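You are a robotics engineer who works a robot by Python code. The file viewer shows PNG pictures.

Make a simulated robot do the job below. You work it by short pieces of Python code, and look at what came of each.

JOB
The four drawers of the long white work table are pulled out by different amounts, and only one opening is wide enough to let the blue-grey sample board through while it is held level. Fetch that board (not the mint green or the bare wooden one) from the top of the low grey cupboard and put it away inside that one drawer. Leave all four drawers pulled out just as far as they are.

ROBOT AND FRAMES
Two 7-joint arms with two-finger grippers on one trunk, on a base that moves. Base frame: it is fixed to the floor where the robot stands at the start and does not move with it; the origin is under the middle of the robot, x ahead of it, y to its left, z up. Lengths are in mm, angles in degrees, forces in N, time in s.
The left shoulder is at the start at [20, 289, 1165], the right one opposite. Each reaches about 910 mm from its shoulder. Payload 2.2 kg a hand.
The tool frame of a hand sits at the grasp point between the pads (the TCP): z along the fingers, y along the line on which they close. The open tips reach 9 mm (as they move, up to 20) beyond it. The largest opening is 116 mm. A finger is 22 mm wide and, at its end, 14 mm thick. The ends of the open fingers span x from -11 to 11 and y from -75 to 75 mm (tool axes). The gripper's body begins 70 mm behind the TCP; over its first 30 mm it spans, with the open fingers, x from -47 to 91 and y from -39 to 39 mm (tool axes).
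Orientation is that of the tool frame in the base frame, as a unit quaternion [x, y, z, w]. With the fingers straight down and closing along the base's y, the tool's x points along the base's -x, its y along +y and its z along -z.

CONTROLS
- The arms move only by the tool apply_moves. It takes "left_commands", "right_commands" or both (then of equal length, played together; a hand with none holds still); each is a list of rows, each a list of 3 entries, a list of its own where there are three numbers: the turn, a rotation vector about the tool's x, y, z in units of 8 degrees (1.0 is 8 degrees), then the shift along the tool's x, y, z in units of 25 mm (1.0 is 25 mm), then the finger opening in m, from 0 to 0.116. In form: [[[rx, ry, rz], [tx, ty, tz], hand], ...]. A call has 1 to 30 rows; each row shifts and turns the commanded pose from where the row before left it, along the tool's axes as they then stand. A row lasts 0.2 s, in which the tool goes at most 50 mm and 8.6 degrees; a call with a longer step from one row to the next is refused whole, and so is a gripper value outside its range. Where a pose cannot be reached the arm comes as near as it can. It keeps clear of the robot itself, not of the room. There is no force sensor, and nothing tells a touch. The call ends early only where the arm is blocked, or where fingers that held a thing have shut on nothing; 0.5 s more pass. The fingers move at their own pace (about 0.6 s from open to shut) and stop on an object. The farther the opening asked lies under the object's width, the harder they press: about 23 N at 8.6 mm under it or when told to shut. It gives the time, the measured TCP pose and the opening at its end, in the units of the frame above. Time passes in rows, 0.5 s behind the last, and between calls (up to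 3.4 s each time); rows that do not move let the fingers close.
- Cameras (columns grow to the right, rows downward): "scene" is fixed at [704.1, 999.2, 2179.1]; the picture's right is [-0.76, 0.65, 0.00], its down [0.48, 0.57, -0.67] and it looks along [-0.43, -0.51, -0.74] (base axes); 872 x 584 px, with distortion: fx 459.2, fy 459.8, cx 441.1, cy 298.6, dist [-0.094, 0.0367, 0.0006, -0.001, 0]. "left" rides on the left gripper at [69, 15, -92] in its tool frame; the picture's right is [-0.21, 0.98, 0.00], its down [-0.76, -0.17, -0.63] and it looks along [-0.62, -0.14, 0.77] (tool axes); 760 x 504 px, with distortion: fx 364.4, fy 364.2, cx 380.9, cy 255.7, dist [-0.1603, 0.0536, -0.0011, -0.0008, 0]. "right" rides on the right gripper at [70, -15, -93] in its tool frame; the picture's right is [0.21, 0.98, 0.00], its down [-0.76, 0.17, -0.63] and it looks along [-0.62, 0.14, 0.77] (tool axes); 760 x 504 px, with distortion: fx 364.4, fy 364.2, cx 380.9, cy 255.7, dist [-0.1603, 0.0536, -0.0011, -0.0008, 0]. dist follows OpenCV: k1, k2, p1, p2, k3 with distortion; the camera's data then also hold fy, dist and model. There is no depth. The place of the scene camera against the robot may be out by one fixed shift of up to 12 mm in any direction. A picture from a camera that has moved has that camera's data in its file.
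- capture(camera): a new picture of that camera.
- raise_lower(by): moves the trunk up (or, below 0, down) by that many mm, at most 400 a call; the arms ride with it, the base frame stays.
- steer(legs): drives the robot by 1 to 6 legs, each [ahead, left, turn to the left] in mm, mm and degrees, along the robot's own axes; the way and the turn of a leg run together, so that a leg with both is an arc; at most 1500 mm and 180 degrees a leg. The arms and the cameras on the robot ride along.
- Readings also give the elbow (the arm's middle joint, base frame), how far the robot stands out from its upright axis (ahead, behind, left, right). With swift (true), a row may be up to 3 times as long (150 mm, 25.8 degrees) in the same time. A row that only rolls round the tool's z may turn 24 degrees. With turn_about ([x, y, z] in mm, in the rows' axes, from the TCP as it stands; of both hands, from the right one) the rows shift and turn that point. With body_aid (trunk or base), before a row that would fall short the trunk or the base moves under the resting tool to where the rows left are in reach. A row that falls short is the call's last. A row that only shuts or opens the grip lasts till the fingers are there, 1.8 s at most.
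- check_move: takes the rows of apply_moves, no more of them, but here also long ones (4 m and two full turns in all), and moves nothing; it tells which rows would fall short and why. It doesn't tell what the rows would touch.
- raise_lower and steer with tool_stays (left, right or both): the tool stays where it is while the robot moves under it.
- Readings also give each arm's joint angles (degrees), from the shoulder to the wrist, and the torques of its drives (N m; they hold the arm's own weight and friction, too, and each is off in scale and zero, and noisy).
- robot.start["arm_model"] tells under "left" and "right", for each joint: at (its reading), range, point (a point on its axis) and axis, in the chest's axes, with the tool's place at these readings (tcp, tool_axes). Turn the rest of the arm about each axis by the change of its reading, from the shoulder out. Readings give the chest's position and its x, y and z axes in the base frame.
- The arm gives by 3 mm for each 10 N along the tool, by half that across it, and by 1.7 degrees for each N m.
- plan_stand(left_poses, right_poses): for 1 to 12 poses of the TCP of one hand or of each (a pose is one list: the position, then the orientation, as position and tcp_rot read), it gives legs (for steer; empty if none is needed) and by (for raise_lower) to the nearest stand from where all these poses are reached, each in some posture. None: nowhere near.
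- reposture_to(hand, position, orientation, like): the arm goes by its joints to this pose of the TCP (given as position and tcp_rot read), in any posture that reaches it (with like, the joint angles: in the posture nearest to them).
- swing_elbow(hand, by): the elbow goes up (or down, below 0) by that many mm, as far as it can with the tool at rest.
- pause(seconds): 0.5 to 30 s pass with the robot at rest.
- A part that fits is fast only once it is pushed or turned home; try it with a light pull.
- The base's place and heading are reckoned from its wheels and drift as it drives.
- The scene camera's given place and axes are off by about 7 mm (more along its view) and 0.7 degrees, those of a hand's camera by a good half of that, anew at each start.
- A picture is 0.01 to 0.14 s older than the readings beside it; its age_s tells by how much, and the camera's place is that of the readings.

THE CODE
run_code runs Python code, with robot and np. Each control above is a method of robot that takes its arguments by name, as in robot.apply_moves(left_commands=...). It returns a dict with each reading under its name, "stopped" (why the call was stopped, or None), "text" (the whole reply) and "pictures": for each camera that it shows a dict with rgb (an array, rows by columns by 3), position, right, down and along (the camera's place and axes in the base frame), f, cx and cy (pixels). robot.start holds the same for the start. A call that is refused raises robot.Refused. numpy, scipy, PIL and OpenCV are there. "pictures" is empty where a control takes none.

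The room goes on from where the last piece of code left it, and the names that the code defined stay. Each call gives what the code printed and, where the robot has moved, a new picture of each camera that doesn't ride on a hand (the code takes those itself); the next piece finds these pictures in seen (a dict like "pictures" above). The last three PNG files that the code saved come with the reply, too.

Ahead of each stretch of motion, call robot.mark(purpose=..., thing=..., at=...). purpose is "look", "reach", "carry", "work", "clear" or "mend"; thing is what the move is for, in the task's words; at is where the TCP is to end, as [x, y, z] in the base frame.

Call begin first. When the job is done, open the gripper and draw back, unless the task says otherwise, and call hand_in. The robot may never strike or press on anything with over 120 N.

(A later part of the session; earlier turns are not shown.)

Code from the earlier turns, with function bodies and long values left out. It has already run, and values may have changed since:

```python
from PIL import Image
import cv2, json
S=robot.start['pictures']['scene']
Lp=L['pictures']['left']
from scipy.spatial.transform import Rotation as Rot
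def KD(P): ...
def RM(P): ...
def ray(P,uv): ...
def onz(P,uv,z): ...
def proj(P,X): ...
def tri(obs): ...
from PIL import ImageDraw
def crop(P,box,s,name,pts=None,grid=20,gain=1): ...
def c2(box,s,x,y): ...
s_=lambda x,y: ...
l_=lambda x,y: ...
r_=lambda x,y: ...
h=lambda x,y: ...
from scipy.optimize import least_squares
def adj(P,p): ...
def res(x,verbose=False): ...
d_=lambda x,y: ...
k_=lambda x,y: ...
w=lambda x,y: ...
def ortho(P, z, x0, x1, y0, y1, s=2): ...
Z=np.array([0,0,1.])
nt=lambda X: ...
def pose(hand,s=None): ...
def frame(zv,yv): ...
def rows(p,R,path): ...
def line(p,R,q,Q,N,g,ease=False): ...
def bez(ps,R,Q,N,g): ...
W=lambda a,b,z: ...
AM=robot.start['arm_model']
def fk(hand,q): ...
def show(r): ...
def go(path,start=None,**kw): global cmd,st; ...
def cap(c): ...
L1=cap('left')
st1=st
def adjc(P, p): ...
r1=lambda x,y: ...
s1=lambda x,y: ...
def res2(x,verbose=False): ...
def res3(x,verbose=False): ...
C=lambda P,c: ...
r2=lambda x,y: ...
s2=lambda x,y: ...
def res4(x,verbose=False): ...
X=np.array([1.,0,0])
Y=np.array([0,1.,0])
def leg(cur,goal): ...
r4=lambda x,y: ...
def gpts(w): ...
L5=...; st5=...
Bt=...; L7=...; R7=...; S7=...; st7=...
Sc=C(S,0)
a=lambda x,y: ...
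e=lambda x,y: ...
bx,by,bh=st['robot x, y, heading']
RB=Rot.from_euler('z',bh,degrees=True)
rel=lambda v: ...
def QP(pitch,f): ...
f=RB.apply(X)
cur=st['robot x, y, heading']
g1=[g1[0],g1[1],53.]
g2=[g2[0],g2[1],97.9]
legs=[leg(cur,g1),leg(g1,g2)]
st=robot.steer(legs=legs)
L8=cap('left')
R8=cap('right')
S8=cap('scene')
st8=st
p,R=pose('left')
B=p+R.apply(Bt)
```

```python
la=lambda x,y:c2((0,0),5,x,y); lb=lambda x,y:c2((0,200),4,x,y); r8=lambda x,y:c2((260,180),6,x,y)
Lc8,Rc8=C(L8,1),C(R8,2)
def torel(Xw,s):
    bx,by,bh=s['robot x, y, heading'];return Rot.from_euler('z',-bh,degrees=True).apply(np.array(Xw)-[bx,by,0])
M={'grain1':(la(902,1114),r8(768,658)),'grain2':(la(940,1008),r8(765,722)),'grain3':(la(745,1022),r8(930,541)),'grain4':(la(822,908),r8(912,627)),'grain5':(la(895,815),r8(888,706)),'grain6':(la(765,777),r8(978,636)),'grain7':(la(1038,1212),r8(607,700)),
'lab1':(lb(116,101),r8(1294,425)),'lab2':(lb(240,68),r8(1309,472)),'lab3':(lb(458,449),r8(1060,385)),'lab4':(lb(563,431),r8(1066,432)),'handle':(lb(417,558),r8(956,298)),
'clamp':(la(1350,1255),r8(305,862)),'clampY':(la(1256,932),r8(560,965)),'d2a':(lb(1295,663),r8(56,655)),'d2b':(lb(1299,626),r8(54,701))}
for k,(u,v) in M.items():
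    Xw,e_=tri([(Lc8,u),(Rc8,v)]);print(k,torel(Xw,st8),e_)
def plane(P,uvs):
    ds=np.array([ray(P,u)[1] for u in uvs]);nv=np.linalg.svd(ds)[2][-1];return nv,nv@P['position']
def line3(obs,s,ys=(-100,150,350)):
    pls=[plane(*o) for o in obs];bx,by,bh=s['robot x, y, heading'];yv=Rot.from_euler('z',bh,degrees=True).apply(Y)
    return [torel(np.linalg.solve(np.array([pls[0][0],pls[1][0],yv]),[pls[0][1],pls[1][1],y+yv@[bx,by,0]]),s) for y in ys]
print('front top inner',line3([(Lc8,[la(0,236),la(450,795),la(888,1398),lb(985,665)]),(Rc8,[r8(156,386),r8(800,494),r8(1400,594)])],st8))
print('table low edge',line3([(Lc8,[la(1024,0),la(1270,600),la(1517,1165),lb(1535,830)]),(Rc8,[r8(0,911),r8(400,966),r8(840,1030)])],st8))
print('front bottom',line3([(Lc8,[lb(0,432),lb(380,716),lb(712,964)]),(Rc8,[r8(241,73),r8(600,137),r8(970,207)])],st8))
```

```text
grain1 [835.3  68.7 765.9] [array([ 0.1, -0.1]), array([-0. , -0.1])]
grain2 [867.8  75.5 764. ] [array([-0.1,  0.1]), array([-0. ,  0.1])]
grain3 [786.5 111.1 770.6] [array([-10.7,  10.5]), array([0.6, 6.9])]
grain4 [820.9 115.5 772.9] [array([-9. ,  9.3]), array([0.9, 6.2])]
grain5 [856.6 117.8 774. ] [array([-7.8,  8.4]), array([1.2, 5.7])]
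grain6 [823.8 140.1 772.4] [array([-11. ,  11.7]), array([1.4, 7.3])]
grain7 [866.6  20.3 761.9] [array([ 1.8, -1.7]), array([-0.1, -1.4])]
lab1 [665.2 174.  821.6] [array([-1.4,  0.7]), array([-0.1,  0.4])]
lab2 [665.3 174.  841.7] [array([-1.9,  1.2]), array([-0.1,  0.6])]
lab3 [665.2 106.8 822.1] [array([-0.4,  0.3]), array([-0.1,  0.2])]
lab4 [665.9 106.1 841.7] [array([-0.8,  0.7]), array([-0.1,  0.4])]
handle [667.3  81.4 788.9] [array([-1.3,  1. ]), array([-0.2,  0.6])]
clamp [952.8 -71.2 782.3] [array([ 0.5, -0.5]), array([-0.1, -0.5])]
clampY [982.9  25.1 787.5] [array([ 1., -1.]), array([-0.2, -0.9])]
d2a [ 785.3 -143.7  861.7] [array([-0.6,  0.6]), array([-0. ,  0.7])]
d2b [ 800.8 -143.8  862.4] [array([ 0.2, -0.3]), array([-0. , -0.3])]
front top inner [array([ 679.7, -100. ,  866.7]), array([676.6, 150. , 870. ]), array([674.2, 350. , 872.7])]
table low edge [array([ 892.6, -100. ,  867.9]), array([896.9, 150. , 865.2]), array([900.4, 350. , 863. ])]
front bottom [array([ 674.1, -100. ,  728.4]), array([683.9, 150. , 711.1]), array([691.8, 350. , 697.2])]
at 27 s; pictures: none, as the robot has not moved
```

```python
def fromrel(v,s):
    bx,by,bh=s['robot x, y, heading'];return Rot.from_euler('z',bh,degrees=True).apply(v)+np.array([bx,by,0])
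def orel(P,s,z,x0,x1,y0,y1,sc=1.5,lab=True):
    xs=np.arange(x1,x0,-1/sc); ys=np.arange(y1,y0,-1/sc)
    XX,YY=np.meshgrid(xs,ys,indexing='ij')
    Pw=fromrel(np.stack([XX.ravel(),YY.ravel(),np.full(XX.size,z)],1),s)
    uv=proj(P,Pw); uv[(Pw-P['position'])@P['along']<10]=-100
    uv=np.clip(uv,-100,2000).reshape(XX.shape+(2,)).astype(np.float32)
    im=Image.fromarray(cv2.remap(P['rgb'],uv[...,0],uv[...,1],cv2.INTER_CUBIC))
    if lab:
        d=ImageDraw.Draw(im)
        for x in range(int(-(-x0//50)*50),int(x1),50): d.line([(0,(x1-x)*sc),(10,(x1-x)*sc)],fill='cyan');d.text((12,(x1-x)*sc-5),str(x),fill='cyan')
        for y in range(int(-(-y0//50)*50),int(y1),50): d.line([((y1-y)*sc,0),((y1-y)*sc,10)],fill='cyan');d.text(((y1-y)*sc-8,12),str(y),fill='cyan')
    return np.array(im)
Image.fromarray(np.hstack([orel(P,st8,765,650,1150,-150,400,1.7) for P in(Lc8,Rc8)])).save('l.png')
def hp(a):
    g=cv2.cvtColor(a,cv2.COLOR_RGB2GRAY).astype(np.float32);return cv2.GaussianBlur(g,(0,0),2)-cv2.GaussianBlur(g,(0,0),10)
for z in (759,762,765,768):
    A=hp(orel(Lc8,st8,z,790,900,10,125,2,False));Bq=hp(orel(Rc8,st8,z,800,890,20,115,2,False))
    m=cv2.matchTemplate(A,Bq,cv2.TM_CCOEFF_NORMED);i=np.unravel_index(m.argmax(),m.shape);print(z,m.max(),(np.array(i)-20)/2)
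for nm,P,uvs,z in [('front in',Lc8,[la(0,236),la(888,1398),lb(985,665)],862),('front in',Rc8,[r8(156,386),r8(800,494),r8(1400,594)],862),('front out',Rc8,[r8(160,332),r8(1400,542)],862),('tab',Lc8,[la(1024,0),la(1517,1165),lb(1535,830)],866),('tab',Rc8,[h(0,577),r8(0,911),r8(840,1030),h(1250,748),h(1500,775)],866),('wall',Rc8,[r8(243,410),r8(205,930)],843),('wallfoot',Rc8,[r8(279,420),r8(240,820)],765),('bristle',Lc8,[la(820,365),la(1045,790)],770),('clamp',Rc8,[r8(700,788),r8(350,792)],772)]:
    print(nm,[torel(onz(P,u,z),st8) for u in uvs])
```

```text
759 0.8194099 [-0.5  4.5]
762 0.8199232 [0.5 2. ]
765 0.8140045 [ 1.  -0.5]
768 0.7993412 [ 2.  -3.5]
front in [array([684.8, 241.5, 862. ]), array([684.7, 108.2, 862. ]), array([684.6,  12.4, 862. ])]
front in [array([ 683.7, -121.4,  862. ]), array([683.4,  39.2, 862. ]), array([683.3, 203.6, 862. ])]
front out [array([ 667. , -121.3,  862. ]), array([666. , 195.8, 862. ])]
tab [array([895.1, 248.1, 866. ]), array([896.5, -15. , 866. ]), array([ 901.8, -490.6,  866. ])]
tab [array([ 896.6, -636.4,  866. ]), array([ 896. , -158.4,  866. ]), array([896.5, 105.1, 866. ]), array([895.4, 640. , 866. ]), array([ 899.2, 1043.8,  866. ])]
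wall [array([ 702.5, -101.8,  843. ]), array([920.8, -98. , 843. ])]
wallfoot [array([769.7, -98.5, 765. ]), array([958. , -96.4, 765. ])]
bristle [array([939.7, 200.1, 770. ]), array([942.5,  92.9, 770. ])]
clamp [array([896.5,  59. , 772. ]), array([925.5, -59.2, 772. ])]
at 27 s; pictures: l.png
```

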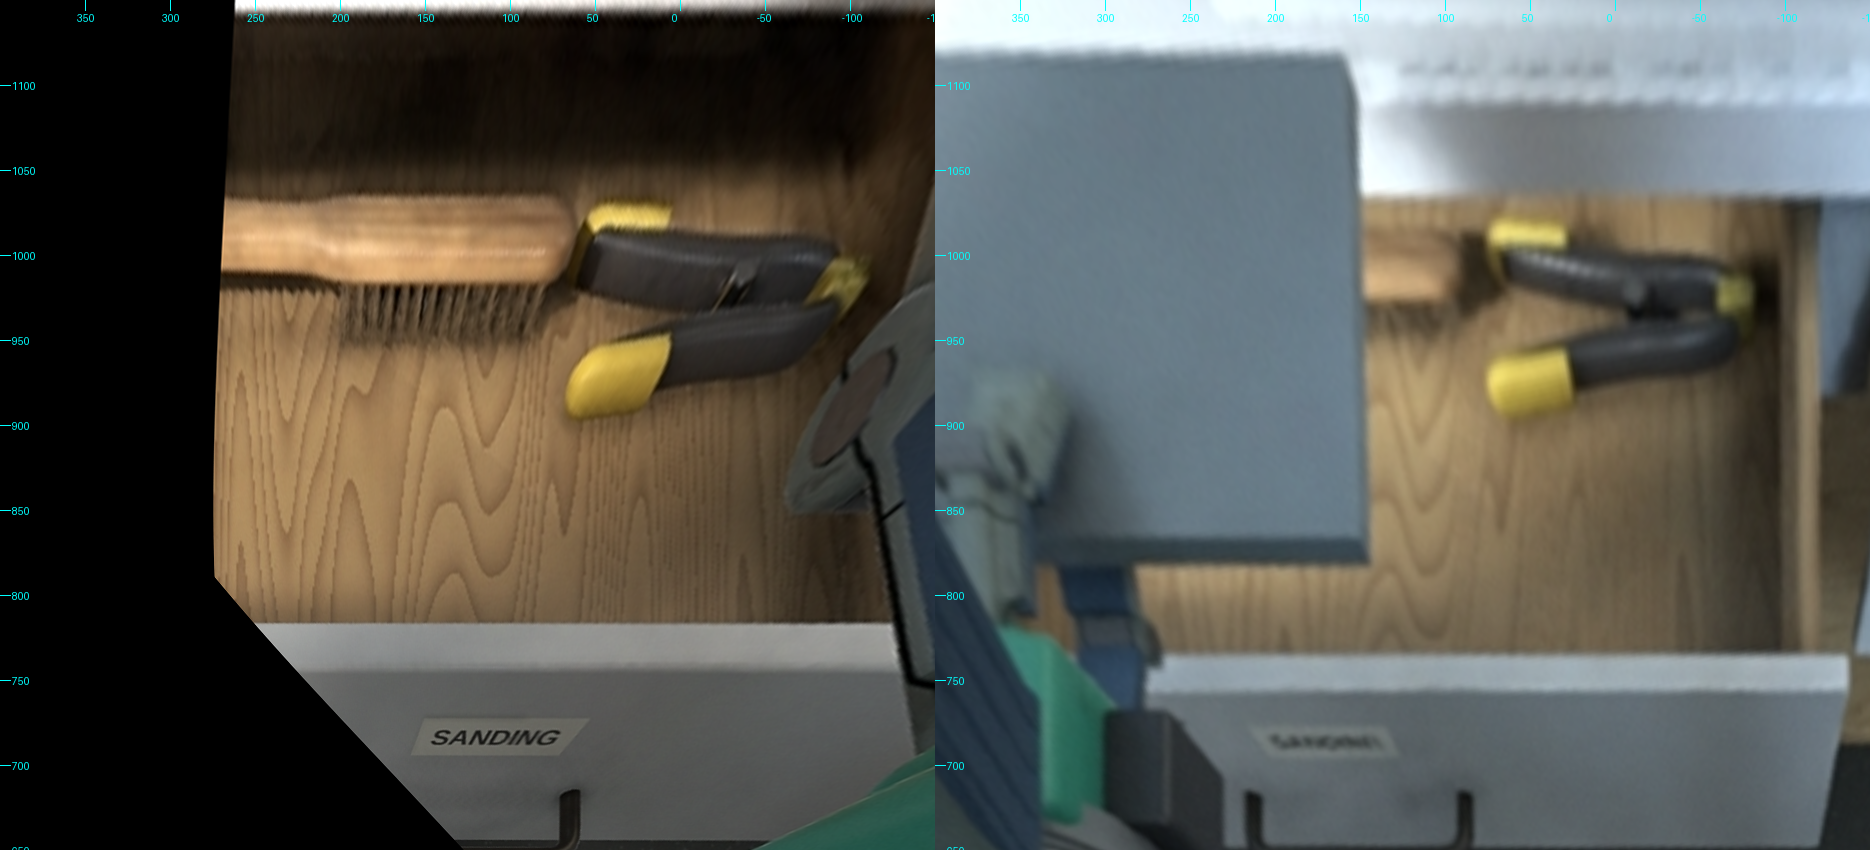

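```python
def tool_x(P,s,uv,x):
    p,Q=pose('left',s);o,d=ray(C(P,1),uv);o=Q.inv().apply(o-p);d=Q.inv().apply(d);return (o+d*(x-o[0])/d[0])[1:]
F={114.5:(Lp,robot.start,[(405,493),(404,640),(317,671),(1096,354),(1100,510),(1198,528),(1172,360),(1262,545)]),
74:(L1,st1,[(533,441),(492,592),(407,614),(941,356),(987,489),(1077,501),(1014,357),(1134,510)]),
48.7:(L5,st5,[(600,424),(533,577),(453,594),(865,370),(930,492),(1015,496),(934,362),(1071,500)]),
11.4:(L7,st7,[(0,0),(600,562),(522,572),(760,394),(850,506),(933,498),(828,383),(988,500)])}
for w_,(P,s,uv) in F.items(): print(w_,[tool_x(P,s,h(*u),11) for u in uv])
# board pose in the tool frame
r7=lambda x,y:c2((380,200),5,x,y); s7=lambda x,y:c2((240,270),6,x,y)
p7,Q7=pose('left',st7)
def bp(x,v): return Rot.from_rotvec(np.radians(x[:3])).apply(v)+x[3:6]
def rb(x):
    T=x[6]/2;r=[]
    for P,v,uv in [(C(R7,2),[-100,T,-70],r7(238,476)),(C(R7,2),[-100,T,70],r7(82,857)),(C(R7,2),[100,T,70],r7(748,922)),(C(S7,0),[100,T,70],s7(540,710)),(C(S7,0),[100,T,-70],s7(750,545)),(C(S7,0),[-100,T,70],s7(304,490)),(C(S7,0),[-100,T,-70],s7(513,346))]:
        r+=list(proj(P,p7+Q7.apply(bp(x,v)))[0]-uv)
    for yv,zv,uvs in [(-T,-70,[(466,0),(650,470),(790,810)]),(T,-70,[(571,0),(722,480),(835,805)]),(T,70,[(738,0),(817,370)])]:
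        for u in uvs:
            o,d=ray(C(L7,1),h(*u));A=p7+Q7.apply(bp(x,[0,yv,zv]));e_=Q7.apply(bp(x,[1,yv,zv])-bp(x,[0,yv,zv]));nv=np.cross(A-o,e_);r.append(364*d@nv/np.linalg.norm(nv))
    return r
sb=least_squares(rb,[0,0,0,0,0,59,10]);print(sb.x,np.abs(sb.fun).max())
Bt=np.array([bp(sb.x,[x,y*sb.x[6]/2,z]) for x in(-100,100) for y in(-1,1) for z in(-70,70)]);print(Bt)
print('slip',np.abs(cv2.Canny(L7['rgb'],20,60)[20:150,230:420].astype(int).argmax(1)-0).mean())
p,Q=pose('left',st8)
ring=[[r_*np.cos(a),r_*np.sin(a),z] for z,r_ in((-135,40),) for a in np.arange(24)*np.pi/12]+[[-45,40*np.cos(a),-207+40*np.sin(a)] for a in np.arange(24)*np.pi/12]+[[x,y,z] for x in(-25,25) for y in(-39,39) for z in(-70,-115)]
crop(R8,(470,90,680,310),6,'r.png',pts=proj(Rc8,p+Q.apply(ring)),gain=1.6)
```

```text
114.5 [array([-61.8,   7.7]), array([-46.1, -30.6]), array([-59.5, -34.2]), array([61.7,  8.1]), array([ 48.6, -28.4]), array([ 58.4, -34.5]), array([72. ,  2.3]), array([ 63.9, -39.1])]
74 [array([-36.2,  12.7]), array([-32.6, -26.3]), array([-45.9, -28. ]), array([37.6, 14. ]), array([ 36.2, -22.7]), array([ 46.4, -28. ]), array([48.8,  9.3]), array([ 52.3, -31.4])]
48.7 [array([-28.4,  18.3]), array([-31.8, -21.1]), array([-44.8, -21.9]), array([20.8, 18.5]), array([ 25.4, -17.8]), array([ 36. , -21.7]), array([32.7, 16.7]), array([ 42.5, -24.4])]
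11.4 [array([ 350.3, -473.8]), array([-20.6, -21.3]), array([-33.1, -20.6]), array([ 3.1, 16.5]), array([ 15.6, -18.7]), array([ 26.8, -20.1]), array([15.3, 15.7]), array([ 33.8, -22.5])]
[-4.9  0.3 -0.3  2.   0.1 55.4 10.1] 1.5932672764178433
[[-98.3 -10.4 -13.4]
 [-97.7   1.5 126.1]
 [-98.3  -0.3 -14.3]
 [-97.6  11.6 125.2]
 [101.7 -11.5 -14.3]
 [102.3   0.5 125.2]
 [101.7  -1.4 -15.2]
 [102.4  10.5 124.3]]
slip 18.06153846153846
at 27 s; pictures: r.png
```

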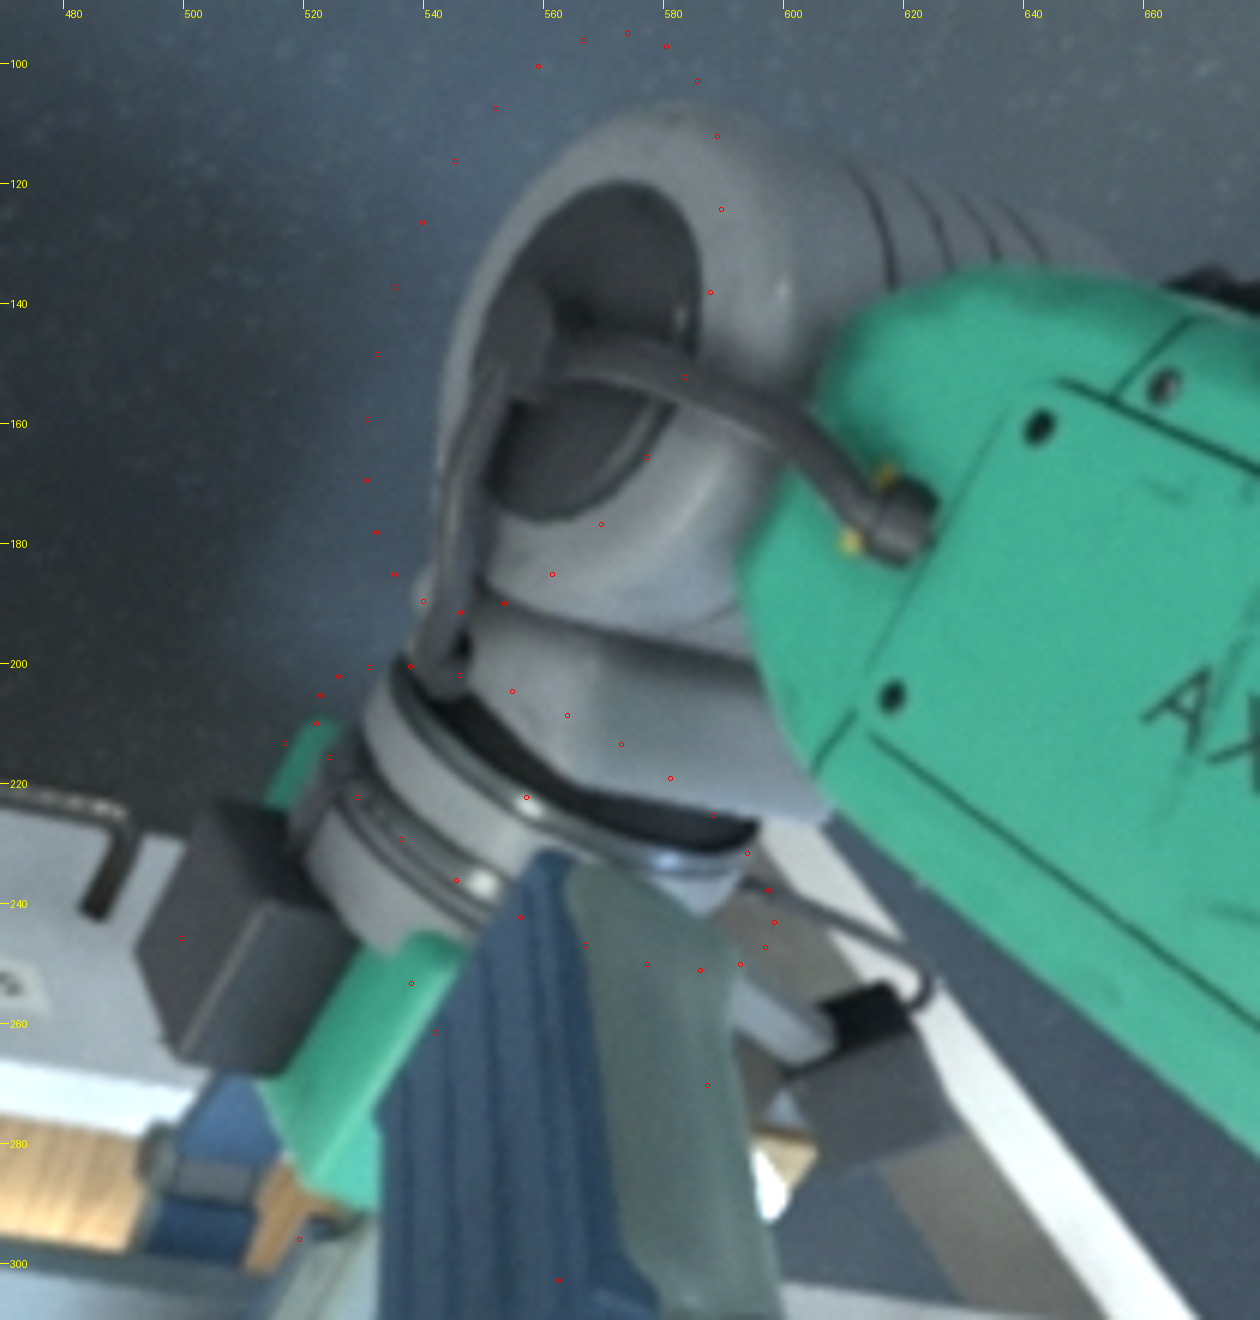

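```python
import itertools
def finger(w,side):
    # outline in tool (y,z); side -1 lower, +1 upper
    pts=[(5.7,19),(19,20),(25,0)]+[(30+8.5*np.cos(a),-20.3+8.5*np.sin(a)) for a in np.radians([60,30,0,-30])]+[(28,-70),(8,-70),(18,-19)]
    a=np.radians(np.interp(w,[11.4,48.7,74,114.5],[0,11.7,20,36]))-side*np.radians(1.8)
    P=np.array(pts)-[15,-72];P=np.stack([P[:,0]*np.cos(a)+P[:,1]*np.sin(a),-P[:,0]*np.sin(a)+P[:,1]*np.cos(a)],1)+[15,-72]
    return P*[side,1]
def T2(P,s,z,th):
    a=np.radians(th);P=np.atleast_2d(np.array(P,float));return np.array([s,z])+P[:,1:2]*[np.cos(a),-np.sin(a)]+P[:,0:1]*[np.sin(a),np.cos(a)]
body=[(-39,-70),(39,-70),(40,-247),(-40,-247)]
brd=[(-11,-13.9),(1,125.6),(11,124.8),(-.9,-14.7)]
OB={'front':[(-33,-45),(-33,98),(-15,98),(-15,80),(0,80),(0,0),(0,-45)],'table':[(197,102),(197,134),(450,134),(450,102)],'brush':[(241,0),(241,18),(300,18),(300,0)]}
def dens(P): P=np.array(P,float);return np.vstack([np.linspace(P[i],P[(i+1)%len(P)],40) for i in range(len(P))])
from scipy.spatial.distance import cdist
def clear(polys): 
    A=np.vstack([dens(p) for p in polys]);return {k:round(cdist(A,dens(v)).min()) for k,v in OB.items()}
def tcp_for(pt_tool,target,th): return np.array(target,float)-T2(pt_tool,0,0,th)[0]
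sf=208
K=[(84,236,0,0)]
K+=[(*tcp_for(brd[1],(172,135),32),32,0),(*tcp_for(brd[1],(170,85),42),42,0),(*tcp_for(brd[1],(205,15),42),42,0),(*tcp_for(brd[1],(sf,0),42),42,0)]
tip=lambda w:finger(w,-1)[0]
K+=[(*tcp_for(tip(11.4),(sf-107*np.cos(np.radians(29)),107*np.sin(np.radians(29))),44),44,0)]
K+=[(*tcp_for(tip(35),(106,38),45),45,35),(*tcp_for(tip(50),(97,14),50),50,50),(*tcp_for(tip(60),(58,12),62),62,60),(*tcp_for(tip(60),(50,80),62),62,60),(*tcp_for(tip(60),(10,220),62),62,60)]
im=Image.new('RGB',(1500,1000),'white');d=ImageDraw.Draw(im);px=lambda P:[(500+2*s,900-2*z) for s,z in P]
for v in OB.values(): d.polygon(px(v),fill='gray')
d.line(px([(0,0),(450,0)]),fill='black')
for (s,z,th,w_),col in zip(K,itertools.cycle(['red','green','blue','orange','purple','black'])):
    hand=[T2(P,s,z,th) for P in(body,finger(w_,1),finger(w_,-1))];bb=[T2(brd,s,z,th)] if w_==0 else []
    print(np.array([s,z,th,w_]),clear(hand+bb),'hand low',round(min(p[:,1].min() for p in hand),1))
    for p in hand+bb: d.polygon(px(p),outline=col)
im.save('l.png')
# reach, as it would be after driving 165 ahead and 60 left
f=fromrel(X,st)-fromrel([0,0,0],st)
def mk(K,x0,y0,z0,s,start):
    p,R=start;path=[]
    for k in K:
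        q=fromrel([x0+k[0],y0,z0+k[1]],s);Q=QP(k[2],f);N=int(max(1,np.ceil(np.linalg.norm(q-p)/45),np.ceil(np.degrees((R.inv()*Q).magnitude())/6)))
        path+=line(p,R,q,Q,N,0);p,R=q,Q
    return path
def ikpath(path):
    q=np.array(st['left_joint angles']);cp=np.array(st['chest position']);CA=np.array(st['chest axes']).T;out=[]
    lo,hi=np.array(AM['left']['range']).T
    for pt,Q,_ in path:
        q0=q.copy()
        def r_(q):
            p,R,_=fk('left',q);return np.concatenate([cp+CA@p-pt,200*Rot.from_matrix(CA@R@Q.as_matrix().T).as_rotvec(),.02*(q-q0)*[1,2,2,1,.5,.5,.5]])
        q=least_squares(r_,np.clip(q,lo+.01,hi-.01),bounds=(lo,hi)).x;out.append(q)
    return np.array(out)
for adv in (165,210):
    path=mk(K[1:],699-adv,140,764,st,pose('left'))
    print(adv,len(path),robot.check_move(left_commands=rows(*pose('left'),path))['text']);print(ikpath(path)[::2,3:].round().tolist())
```

```text
[ 84 236   0   0] {'front': 99, 'table': 102, 'brush': 221} hand low 195.9
[ 65.  200.7  32.    0. ] {'front': 90, 'table': 23, 'brush': 136} hand low 171.6
[ 76.  168.3  42.    0. ] {'front': 73, 'table': 23, 'brush': 98} hand low 138.8
[111.   98.3  42.    0. ] {'front': 45, 'table': 55, 'brush': 30} hand low 68.8
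[114.   83.3  42.    0. ] {'front': 36, 'table': 61, 'brush': 27} hand low 53.8
[106.5  71.4  44.    0. ] {'front': 26, 'table': 73, 'brush': 38} hand low 41.9
[106.7  66.1  45.   35. ] {'front': 24, 'table': 64, 'brush': 115} hand low 29.4
[106.4  46.1  50.   50. ] {'front': 21, 'table': 69, 'brush': 103} hand low 7.3
[78.9 43.1 62.  60. ] {'front': 13, 'table': 86, 'brush': 122} hand low 8.5
[ 70.9 111.1  62.   60. ] {'front': 29, 'table': 83, 'brush': 160} hand low 76.5
[ 30.9 251.1  62.   60. ] {'front': 119, 'table': 173, 'brush': 290} hand low 216.5
165 22 left hand would fall short: row 18 (row 18: the arm would meet the robot's body; short by 33.0 mm and 0.0 degrees; another posture of the arm reaches the last pose; with body_aid the robot looks for a place from which the rows are in reach)
[[114.0, -161.0, -76.0, 85.0], [115.0, -159.0, -63.0, 84.0], [115.0, -156.0, -49.0, 82.0], [111.0, -152.0, -35.0, 79.0], [102.0, -150.0, -29.0, 74.0], [94.0, -151.0, -30.0, 73.0], [94.0, -149.0, -28.0, 71.0], [90.0, -135.0, -15.0, 59.0], [93.0, -115.0, -2.0, 45.0], [100.0, -134.0, 4.0, 67.0], [105.0, -146.0, 9.0, 79.0]]
210 22 left hand would fall short: row 20 (row 20: the arm would meet the robot's body; short by 18.0 mm and 0.0 degrees; another posture of the arm reaches the last pose; with body_aid the robot looks for a place from which the rows are in reach)
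[[115.0, -161.0, -77.0, 85.0], [119.0, -158.0, -66.0, 85.0], [122.0, -155.0, -54.0, 85.0], [120.0, -153.0, -41.0, 82.0], [111.0, -152.0, -35.0, 79.0], [104.0, -153.0, -37.0, 77.0], [103.0, -152.0, -35.0, 76.0], [100.0, -144.0, -21.0, 69.0], [103.0, -134.0, -11.0, 61.0], [109.0, -128.0, -5.0, 58.0], [115.0, -129.0, 5.0, 63.0]]
at 27 s; pictures: scene, l.png
```

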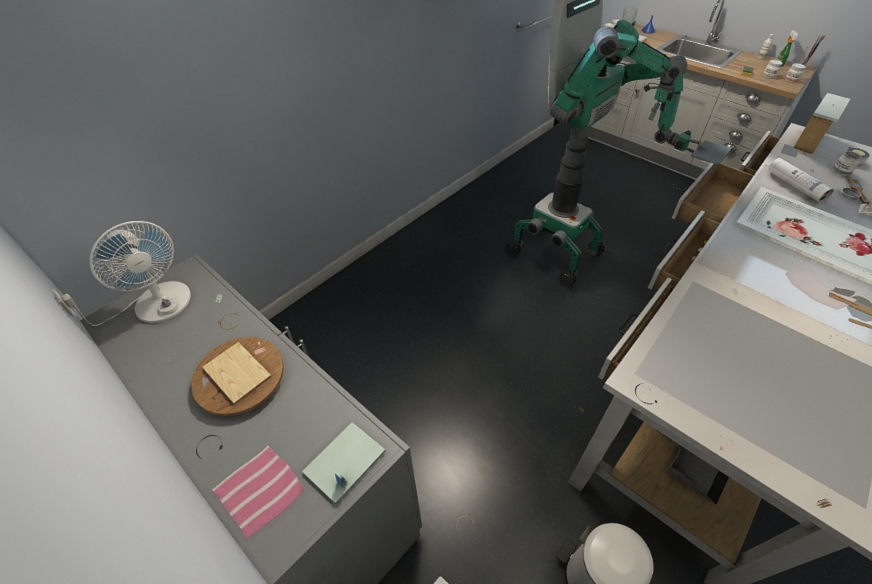

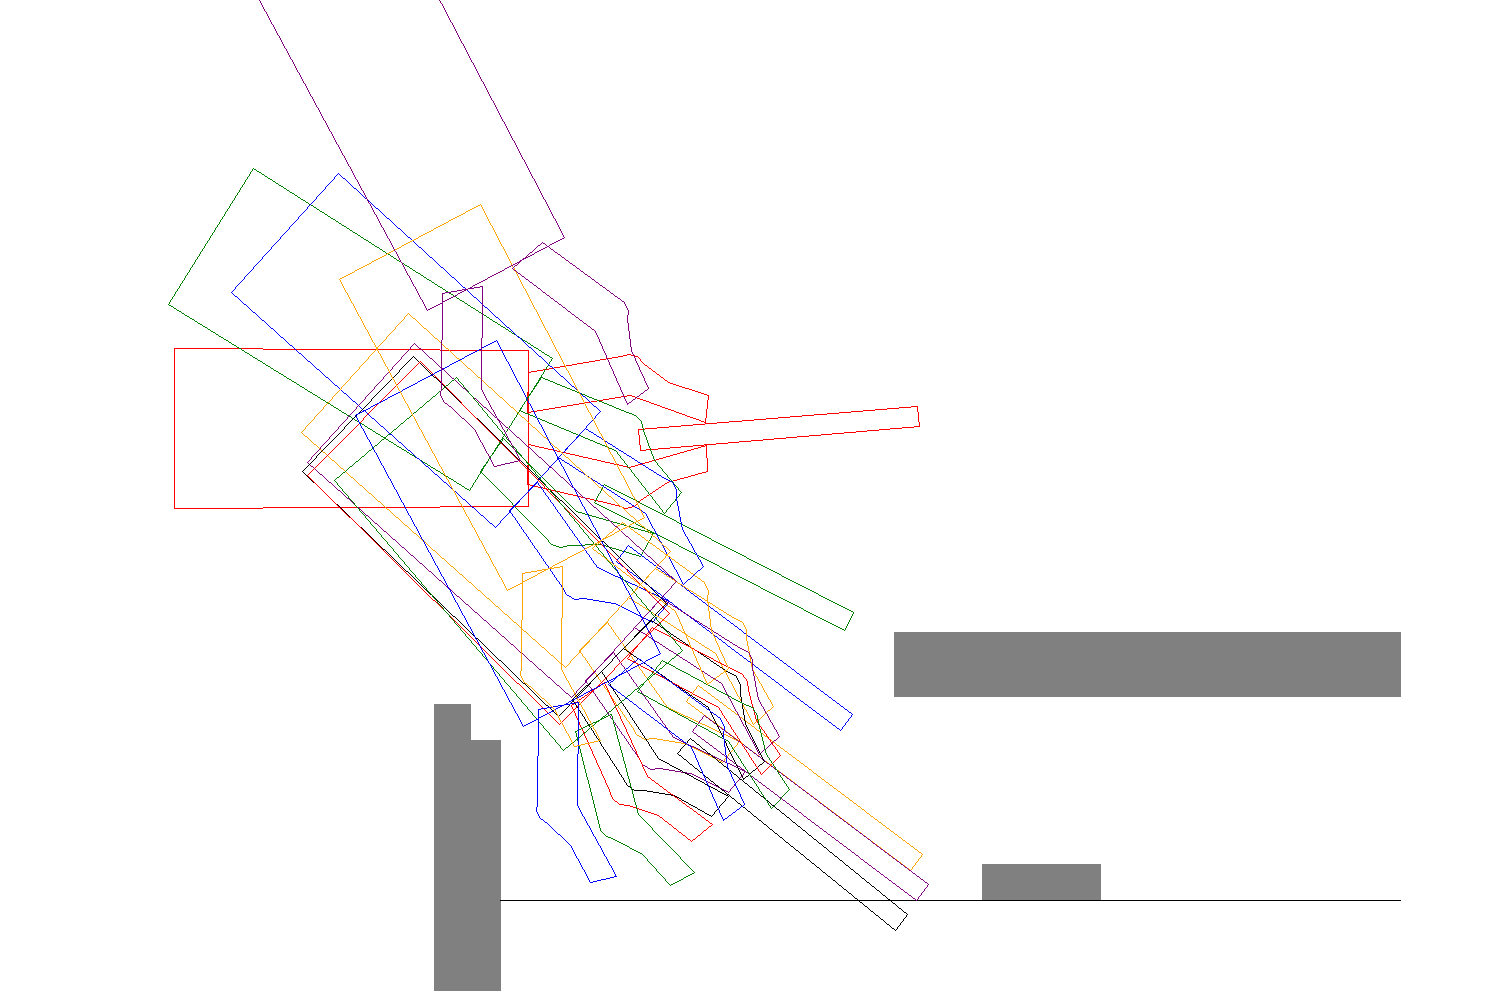

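```python
def plan(sf):
    K=[(*tcp_for(brd[1],(172,135),32),32,0),(*tcp_for(brd[1],(170,85),40),40,0),(*tcp_for(brd[1],(sf-4,15),40),40,0),(*tcp_for(brd[1],(sf,0),40),40,0)]
    K+=[(*tcp_for(tip(11.4),(sf-107*np.cos(np.radians(27)),107*np.sin(np.radians(27))),42),42,0)]
    K+=[(*tcp_for(tip(w_),(sf+ds,z),th),th,w_) for w_,ds,z,th in[(30,-102,36,44),(55,-110,13,48),(78,-130,10,50),(100,-150,8,50),(100,-155,80,50),(100,-185,210,46)]]
    return K
K=plan(214)
for s,z,th,w_ in K:
    hand=[T2(P,s,z,th) for P in(body,finger(w_,1),finger(w_,-1))];bb=[T2(brd,s,z,th)] if w_==0 else []
    print(np.array([s,z,th,w_]),clear(hand+bb),'hand low',round(min(p[:,1].min() for p in hand),1))
for adv,yy in ((165,140),(185,140),(185,120),(185,155),(210,140)):
    path=mk(K,699-adv,yy,764,st,pose('left'))
    print(adv,yy,len(path),robot.check_move(left_commands=rows(*pose('left'),path))['text']);print(ikpath(path)[::2,4:6].round().tolist())
```

```text
[ 65.  200.7  32.    0. ] {'front': 90, 'table': 23, 'brush': 136} hand low 171.6
[ 73.1 165.   40.    0. ] {'front': 68, 'table': 23, 'brush': 98} hand low 135.5
[113.1  95.   40.    0. ] {'front': 41, 'table': 54, 'brush': 26} hand low 65.5
[117.1  80.   40.    0. ] {'front': 32, 'table': 59, 'brush': 21} hand low 50.5
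[110.1  67.8  42.    0. ] {'front': 22, 'table': 71, 'brush': 32} hand low 38.3
[110.4  62.4  44.   30. ] {'front': 22, 'table': 65, 'brush': 110} hand low 27.0
[114.5  46.9  48.   55. ] {'front': 23, 'table': 60, 'brush': 96} hand low 6.2
[106.8  49.   50.   78. ] {'front': 23, 'table': 53, 'brush': 102} hand low 5.2
[100.   51.3  50.  100. ] {'front': 19, 'table': 47, 'brush': 110} hand low 5.2
[ 95.  123.3  50.  100. ] {'front': 38, 'table': 55, 'brush': 162} hand low 77.2
[ 61.9 255.7  46.  100. ] {'front': 113, 'table': 173, 'brush': 286} hand low 206.3
165 140 22 every row is in reach
[[-161.0, -76.0], [-159.0, -63.0], [-156.0, -49.0], [-153.0, -37.0], [-152.0, -33.0], [-152.0, -33.0], [-150.0, -29.0], [-144.0, -22.0], [-143.0, -20.0], [-140.0, -17.0], [-138.0, -15.0]]
185 140 22 every row is in reach
[[-161.0, -77.0], [-158.0, -64.0], [-156.0, -51.0], [-153.0, -40.0], [-153.0, -36.0], [-153.0, -36.0], [-152.0, -32.0], [-147.0, -24.0], [-146.0, -23.0], [-143.0, -20.0], [-141.0, -17.0]]
185 120 22 every row is in reach
[[-160.0, -77.0], [-157.0, -64.0], [-153.0, -51.0], [-149.0, -39.0], [-148.0, -36.0], [-149.0, -36.0], [-147.0, -32.0], [-141.0, -25.0], [-140.0, -23.0], [-137.0, -20.0], [-134.0, -17.0]]
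185 155 22 every row is in reach
[[-161.0, -77.0], [-159.0, -65.0], [-158.0, -52.0], [-156.0, -40.0], [-156.0, -36.0], [-156.0, -36.0], [-155.0, -32.0], [-151.0, -24.0], [-150.0, -23.0], [-148.0, -20.0], [-146.0, -17.0]]
210 140 22 every row is in reach
[[-161.0, -77.0], [-158.0, -66.0], [-155.0, -54.0], [-153.0, -43.0], [-153.0, -39.0], [-154.0, -40.0], [-153.0, -36.0], [-149.0, -28.0], [-148.0, -27.0], [-146.0, -23.0], [-144.0, -20.0]]
at 27 s; pictures: scene
```

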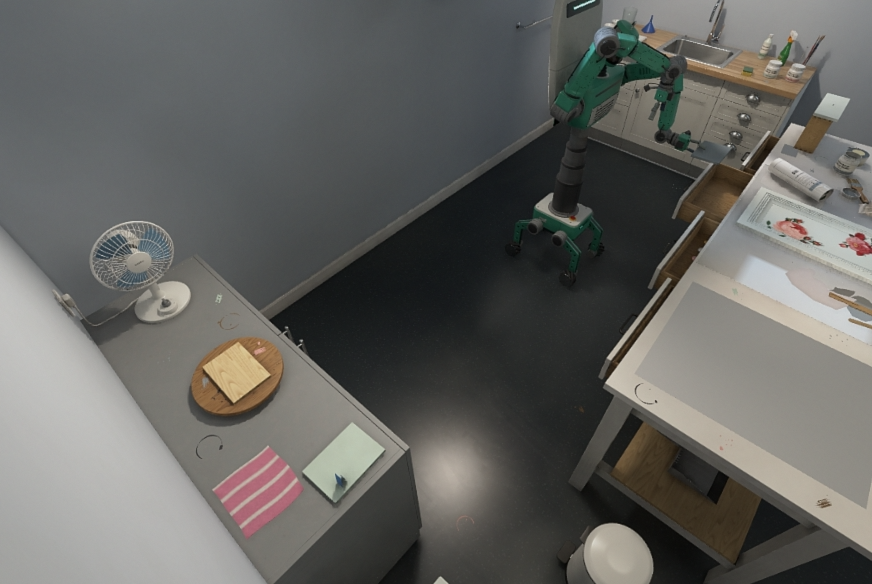

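```python
robot.mark(purpose='carry',thing='blue-grey sample board',at=fromrel([788,208,1000],st8).tolist())
st=robot.steer(legs=[[170,58,0]]); show(st); print(torel(pose('left')[0],st8))
L9=cap('left');R9=cap('right');S9=cap('scene');st9=st
D=[[666,-122,862],[684,-122,862],[666,402,862],[684,402,862],[699,-98,764],[699,378,764],[699,-98,843],[699,378,843],[896,-98,866],[896,100,866],[896,-98,897],[896,100,897],[835.3,68.7,764],[867.8,75.5,764],[952.8,-71.2,782.3],[785.3,-143.7,861.7],[800.8,-143.8,862.4]]
Dw=fromrel(np.array(D,float),st8)
crop(L9,(0,0,760,504),2,'l.png',grid=50,pts=proj(C(L9,1),Dw[8:]));crop(R9,(220,40,660,380),4,'r.png',grid=20,pts=proj(C(R9,2),Dw));crop(S9,(600,80,820,250),7,'s.png',gain=1.3)
```

```text
stopped None
time 29.3
left_position [-1767.5, 369.2, 1000.5]
left_tcp_rot [-0.066, 0.704, 0.704, -0.067]
left_grip_width 11.4
left_joint angles [122.7, -14.8, 11.8, 112.7, -161.5, -82.4, 85.2]
left_joint torques [21.6, 3.77, -1.69, -4.12, -0.31, -1.58, 0.03]
left_elbow [-1750.4, 82.5, 1329.6]
right_position [-1531.4, 192.7, 1186.9]
robot x, y, heading [-1501.6, -206.3, 100.9]
chest position [-1502.3, -204.2, 1164.0]
stands out [639.0, 303.0, 359.0, 354.0]
[ 792.9  211.6 1000.5]
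at 29 s; pictures: scene, l.png, r.png, s.png
```

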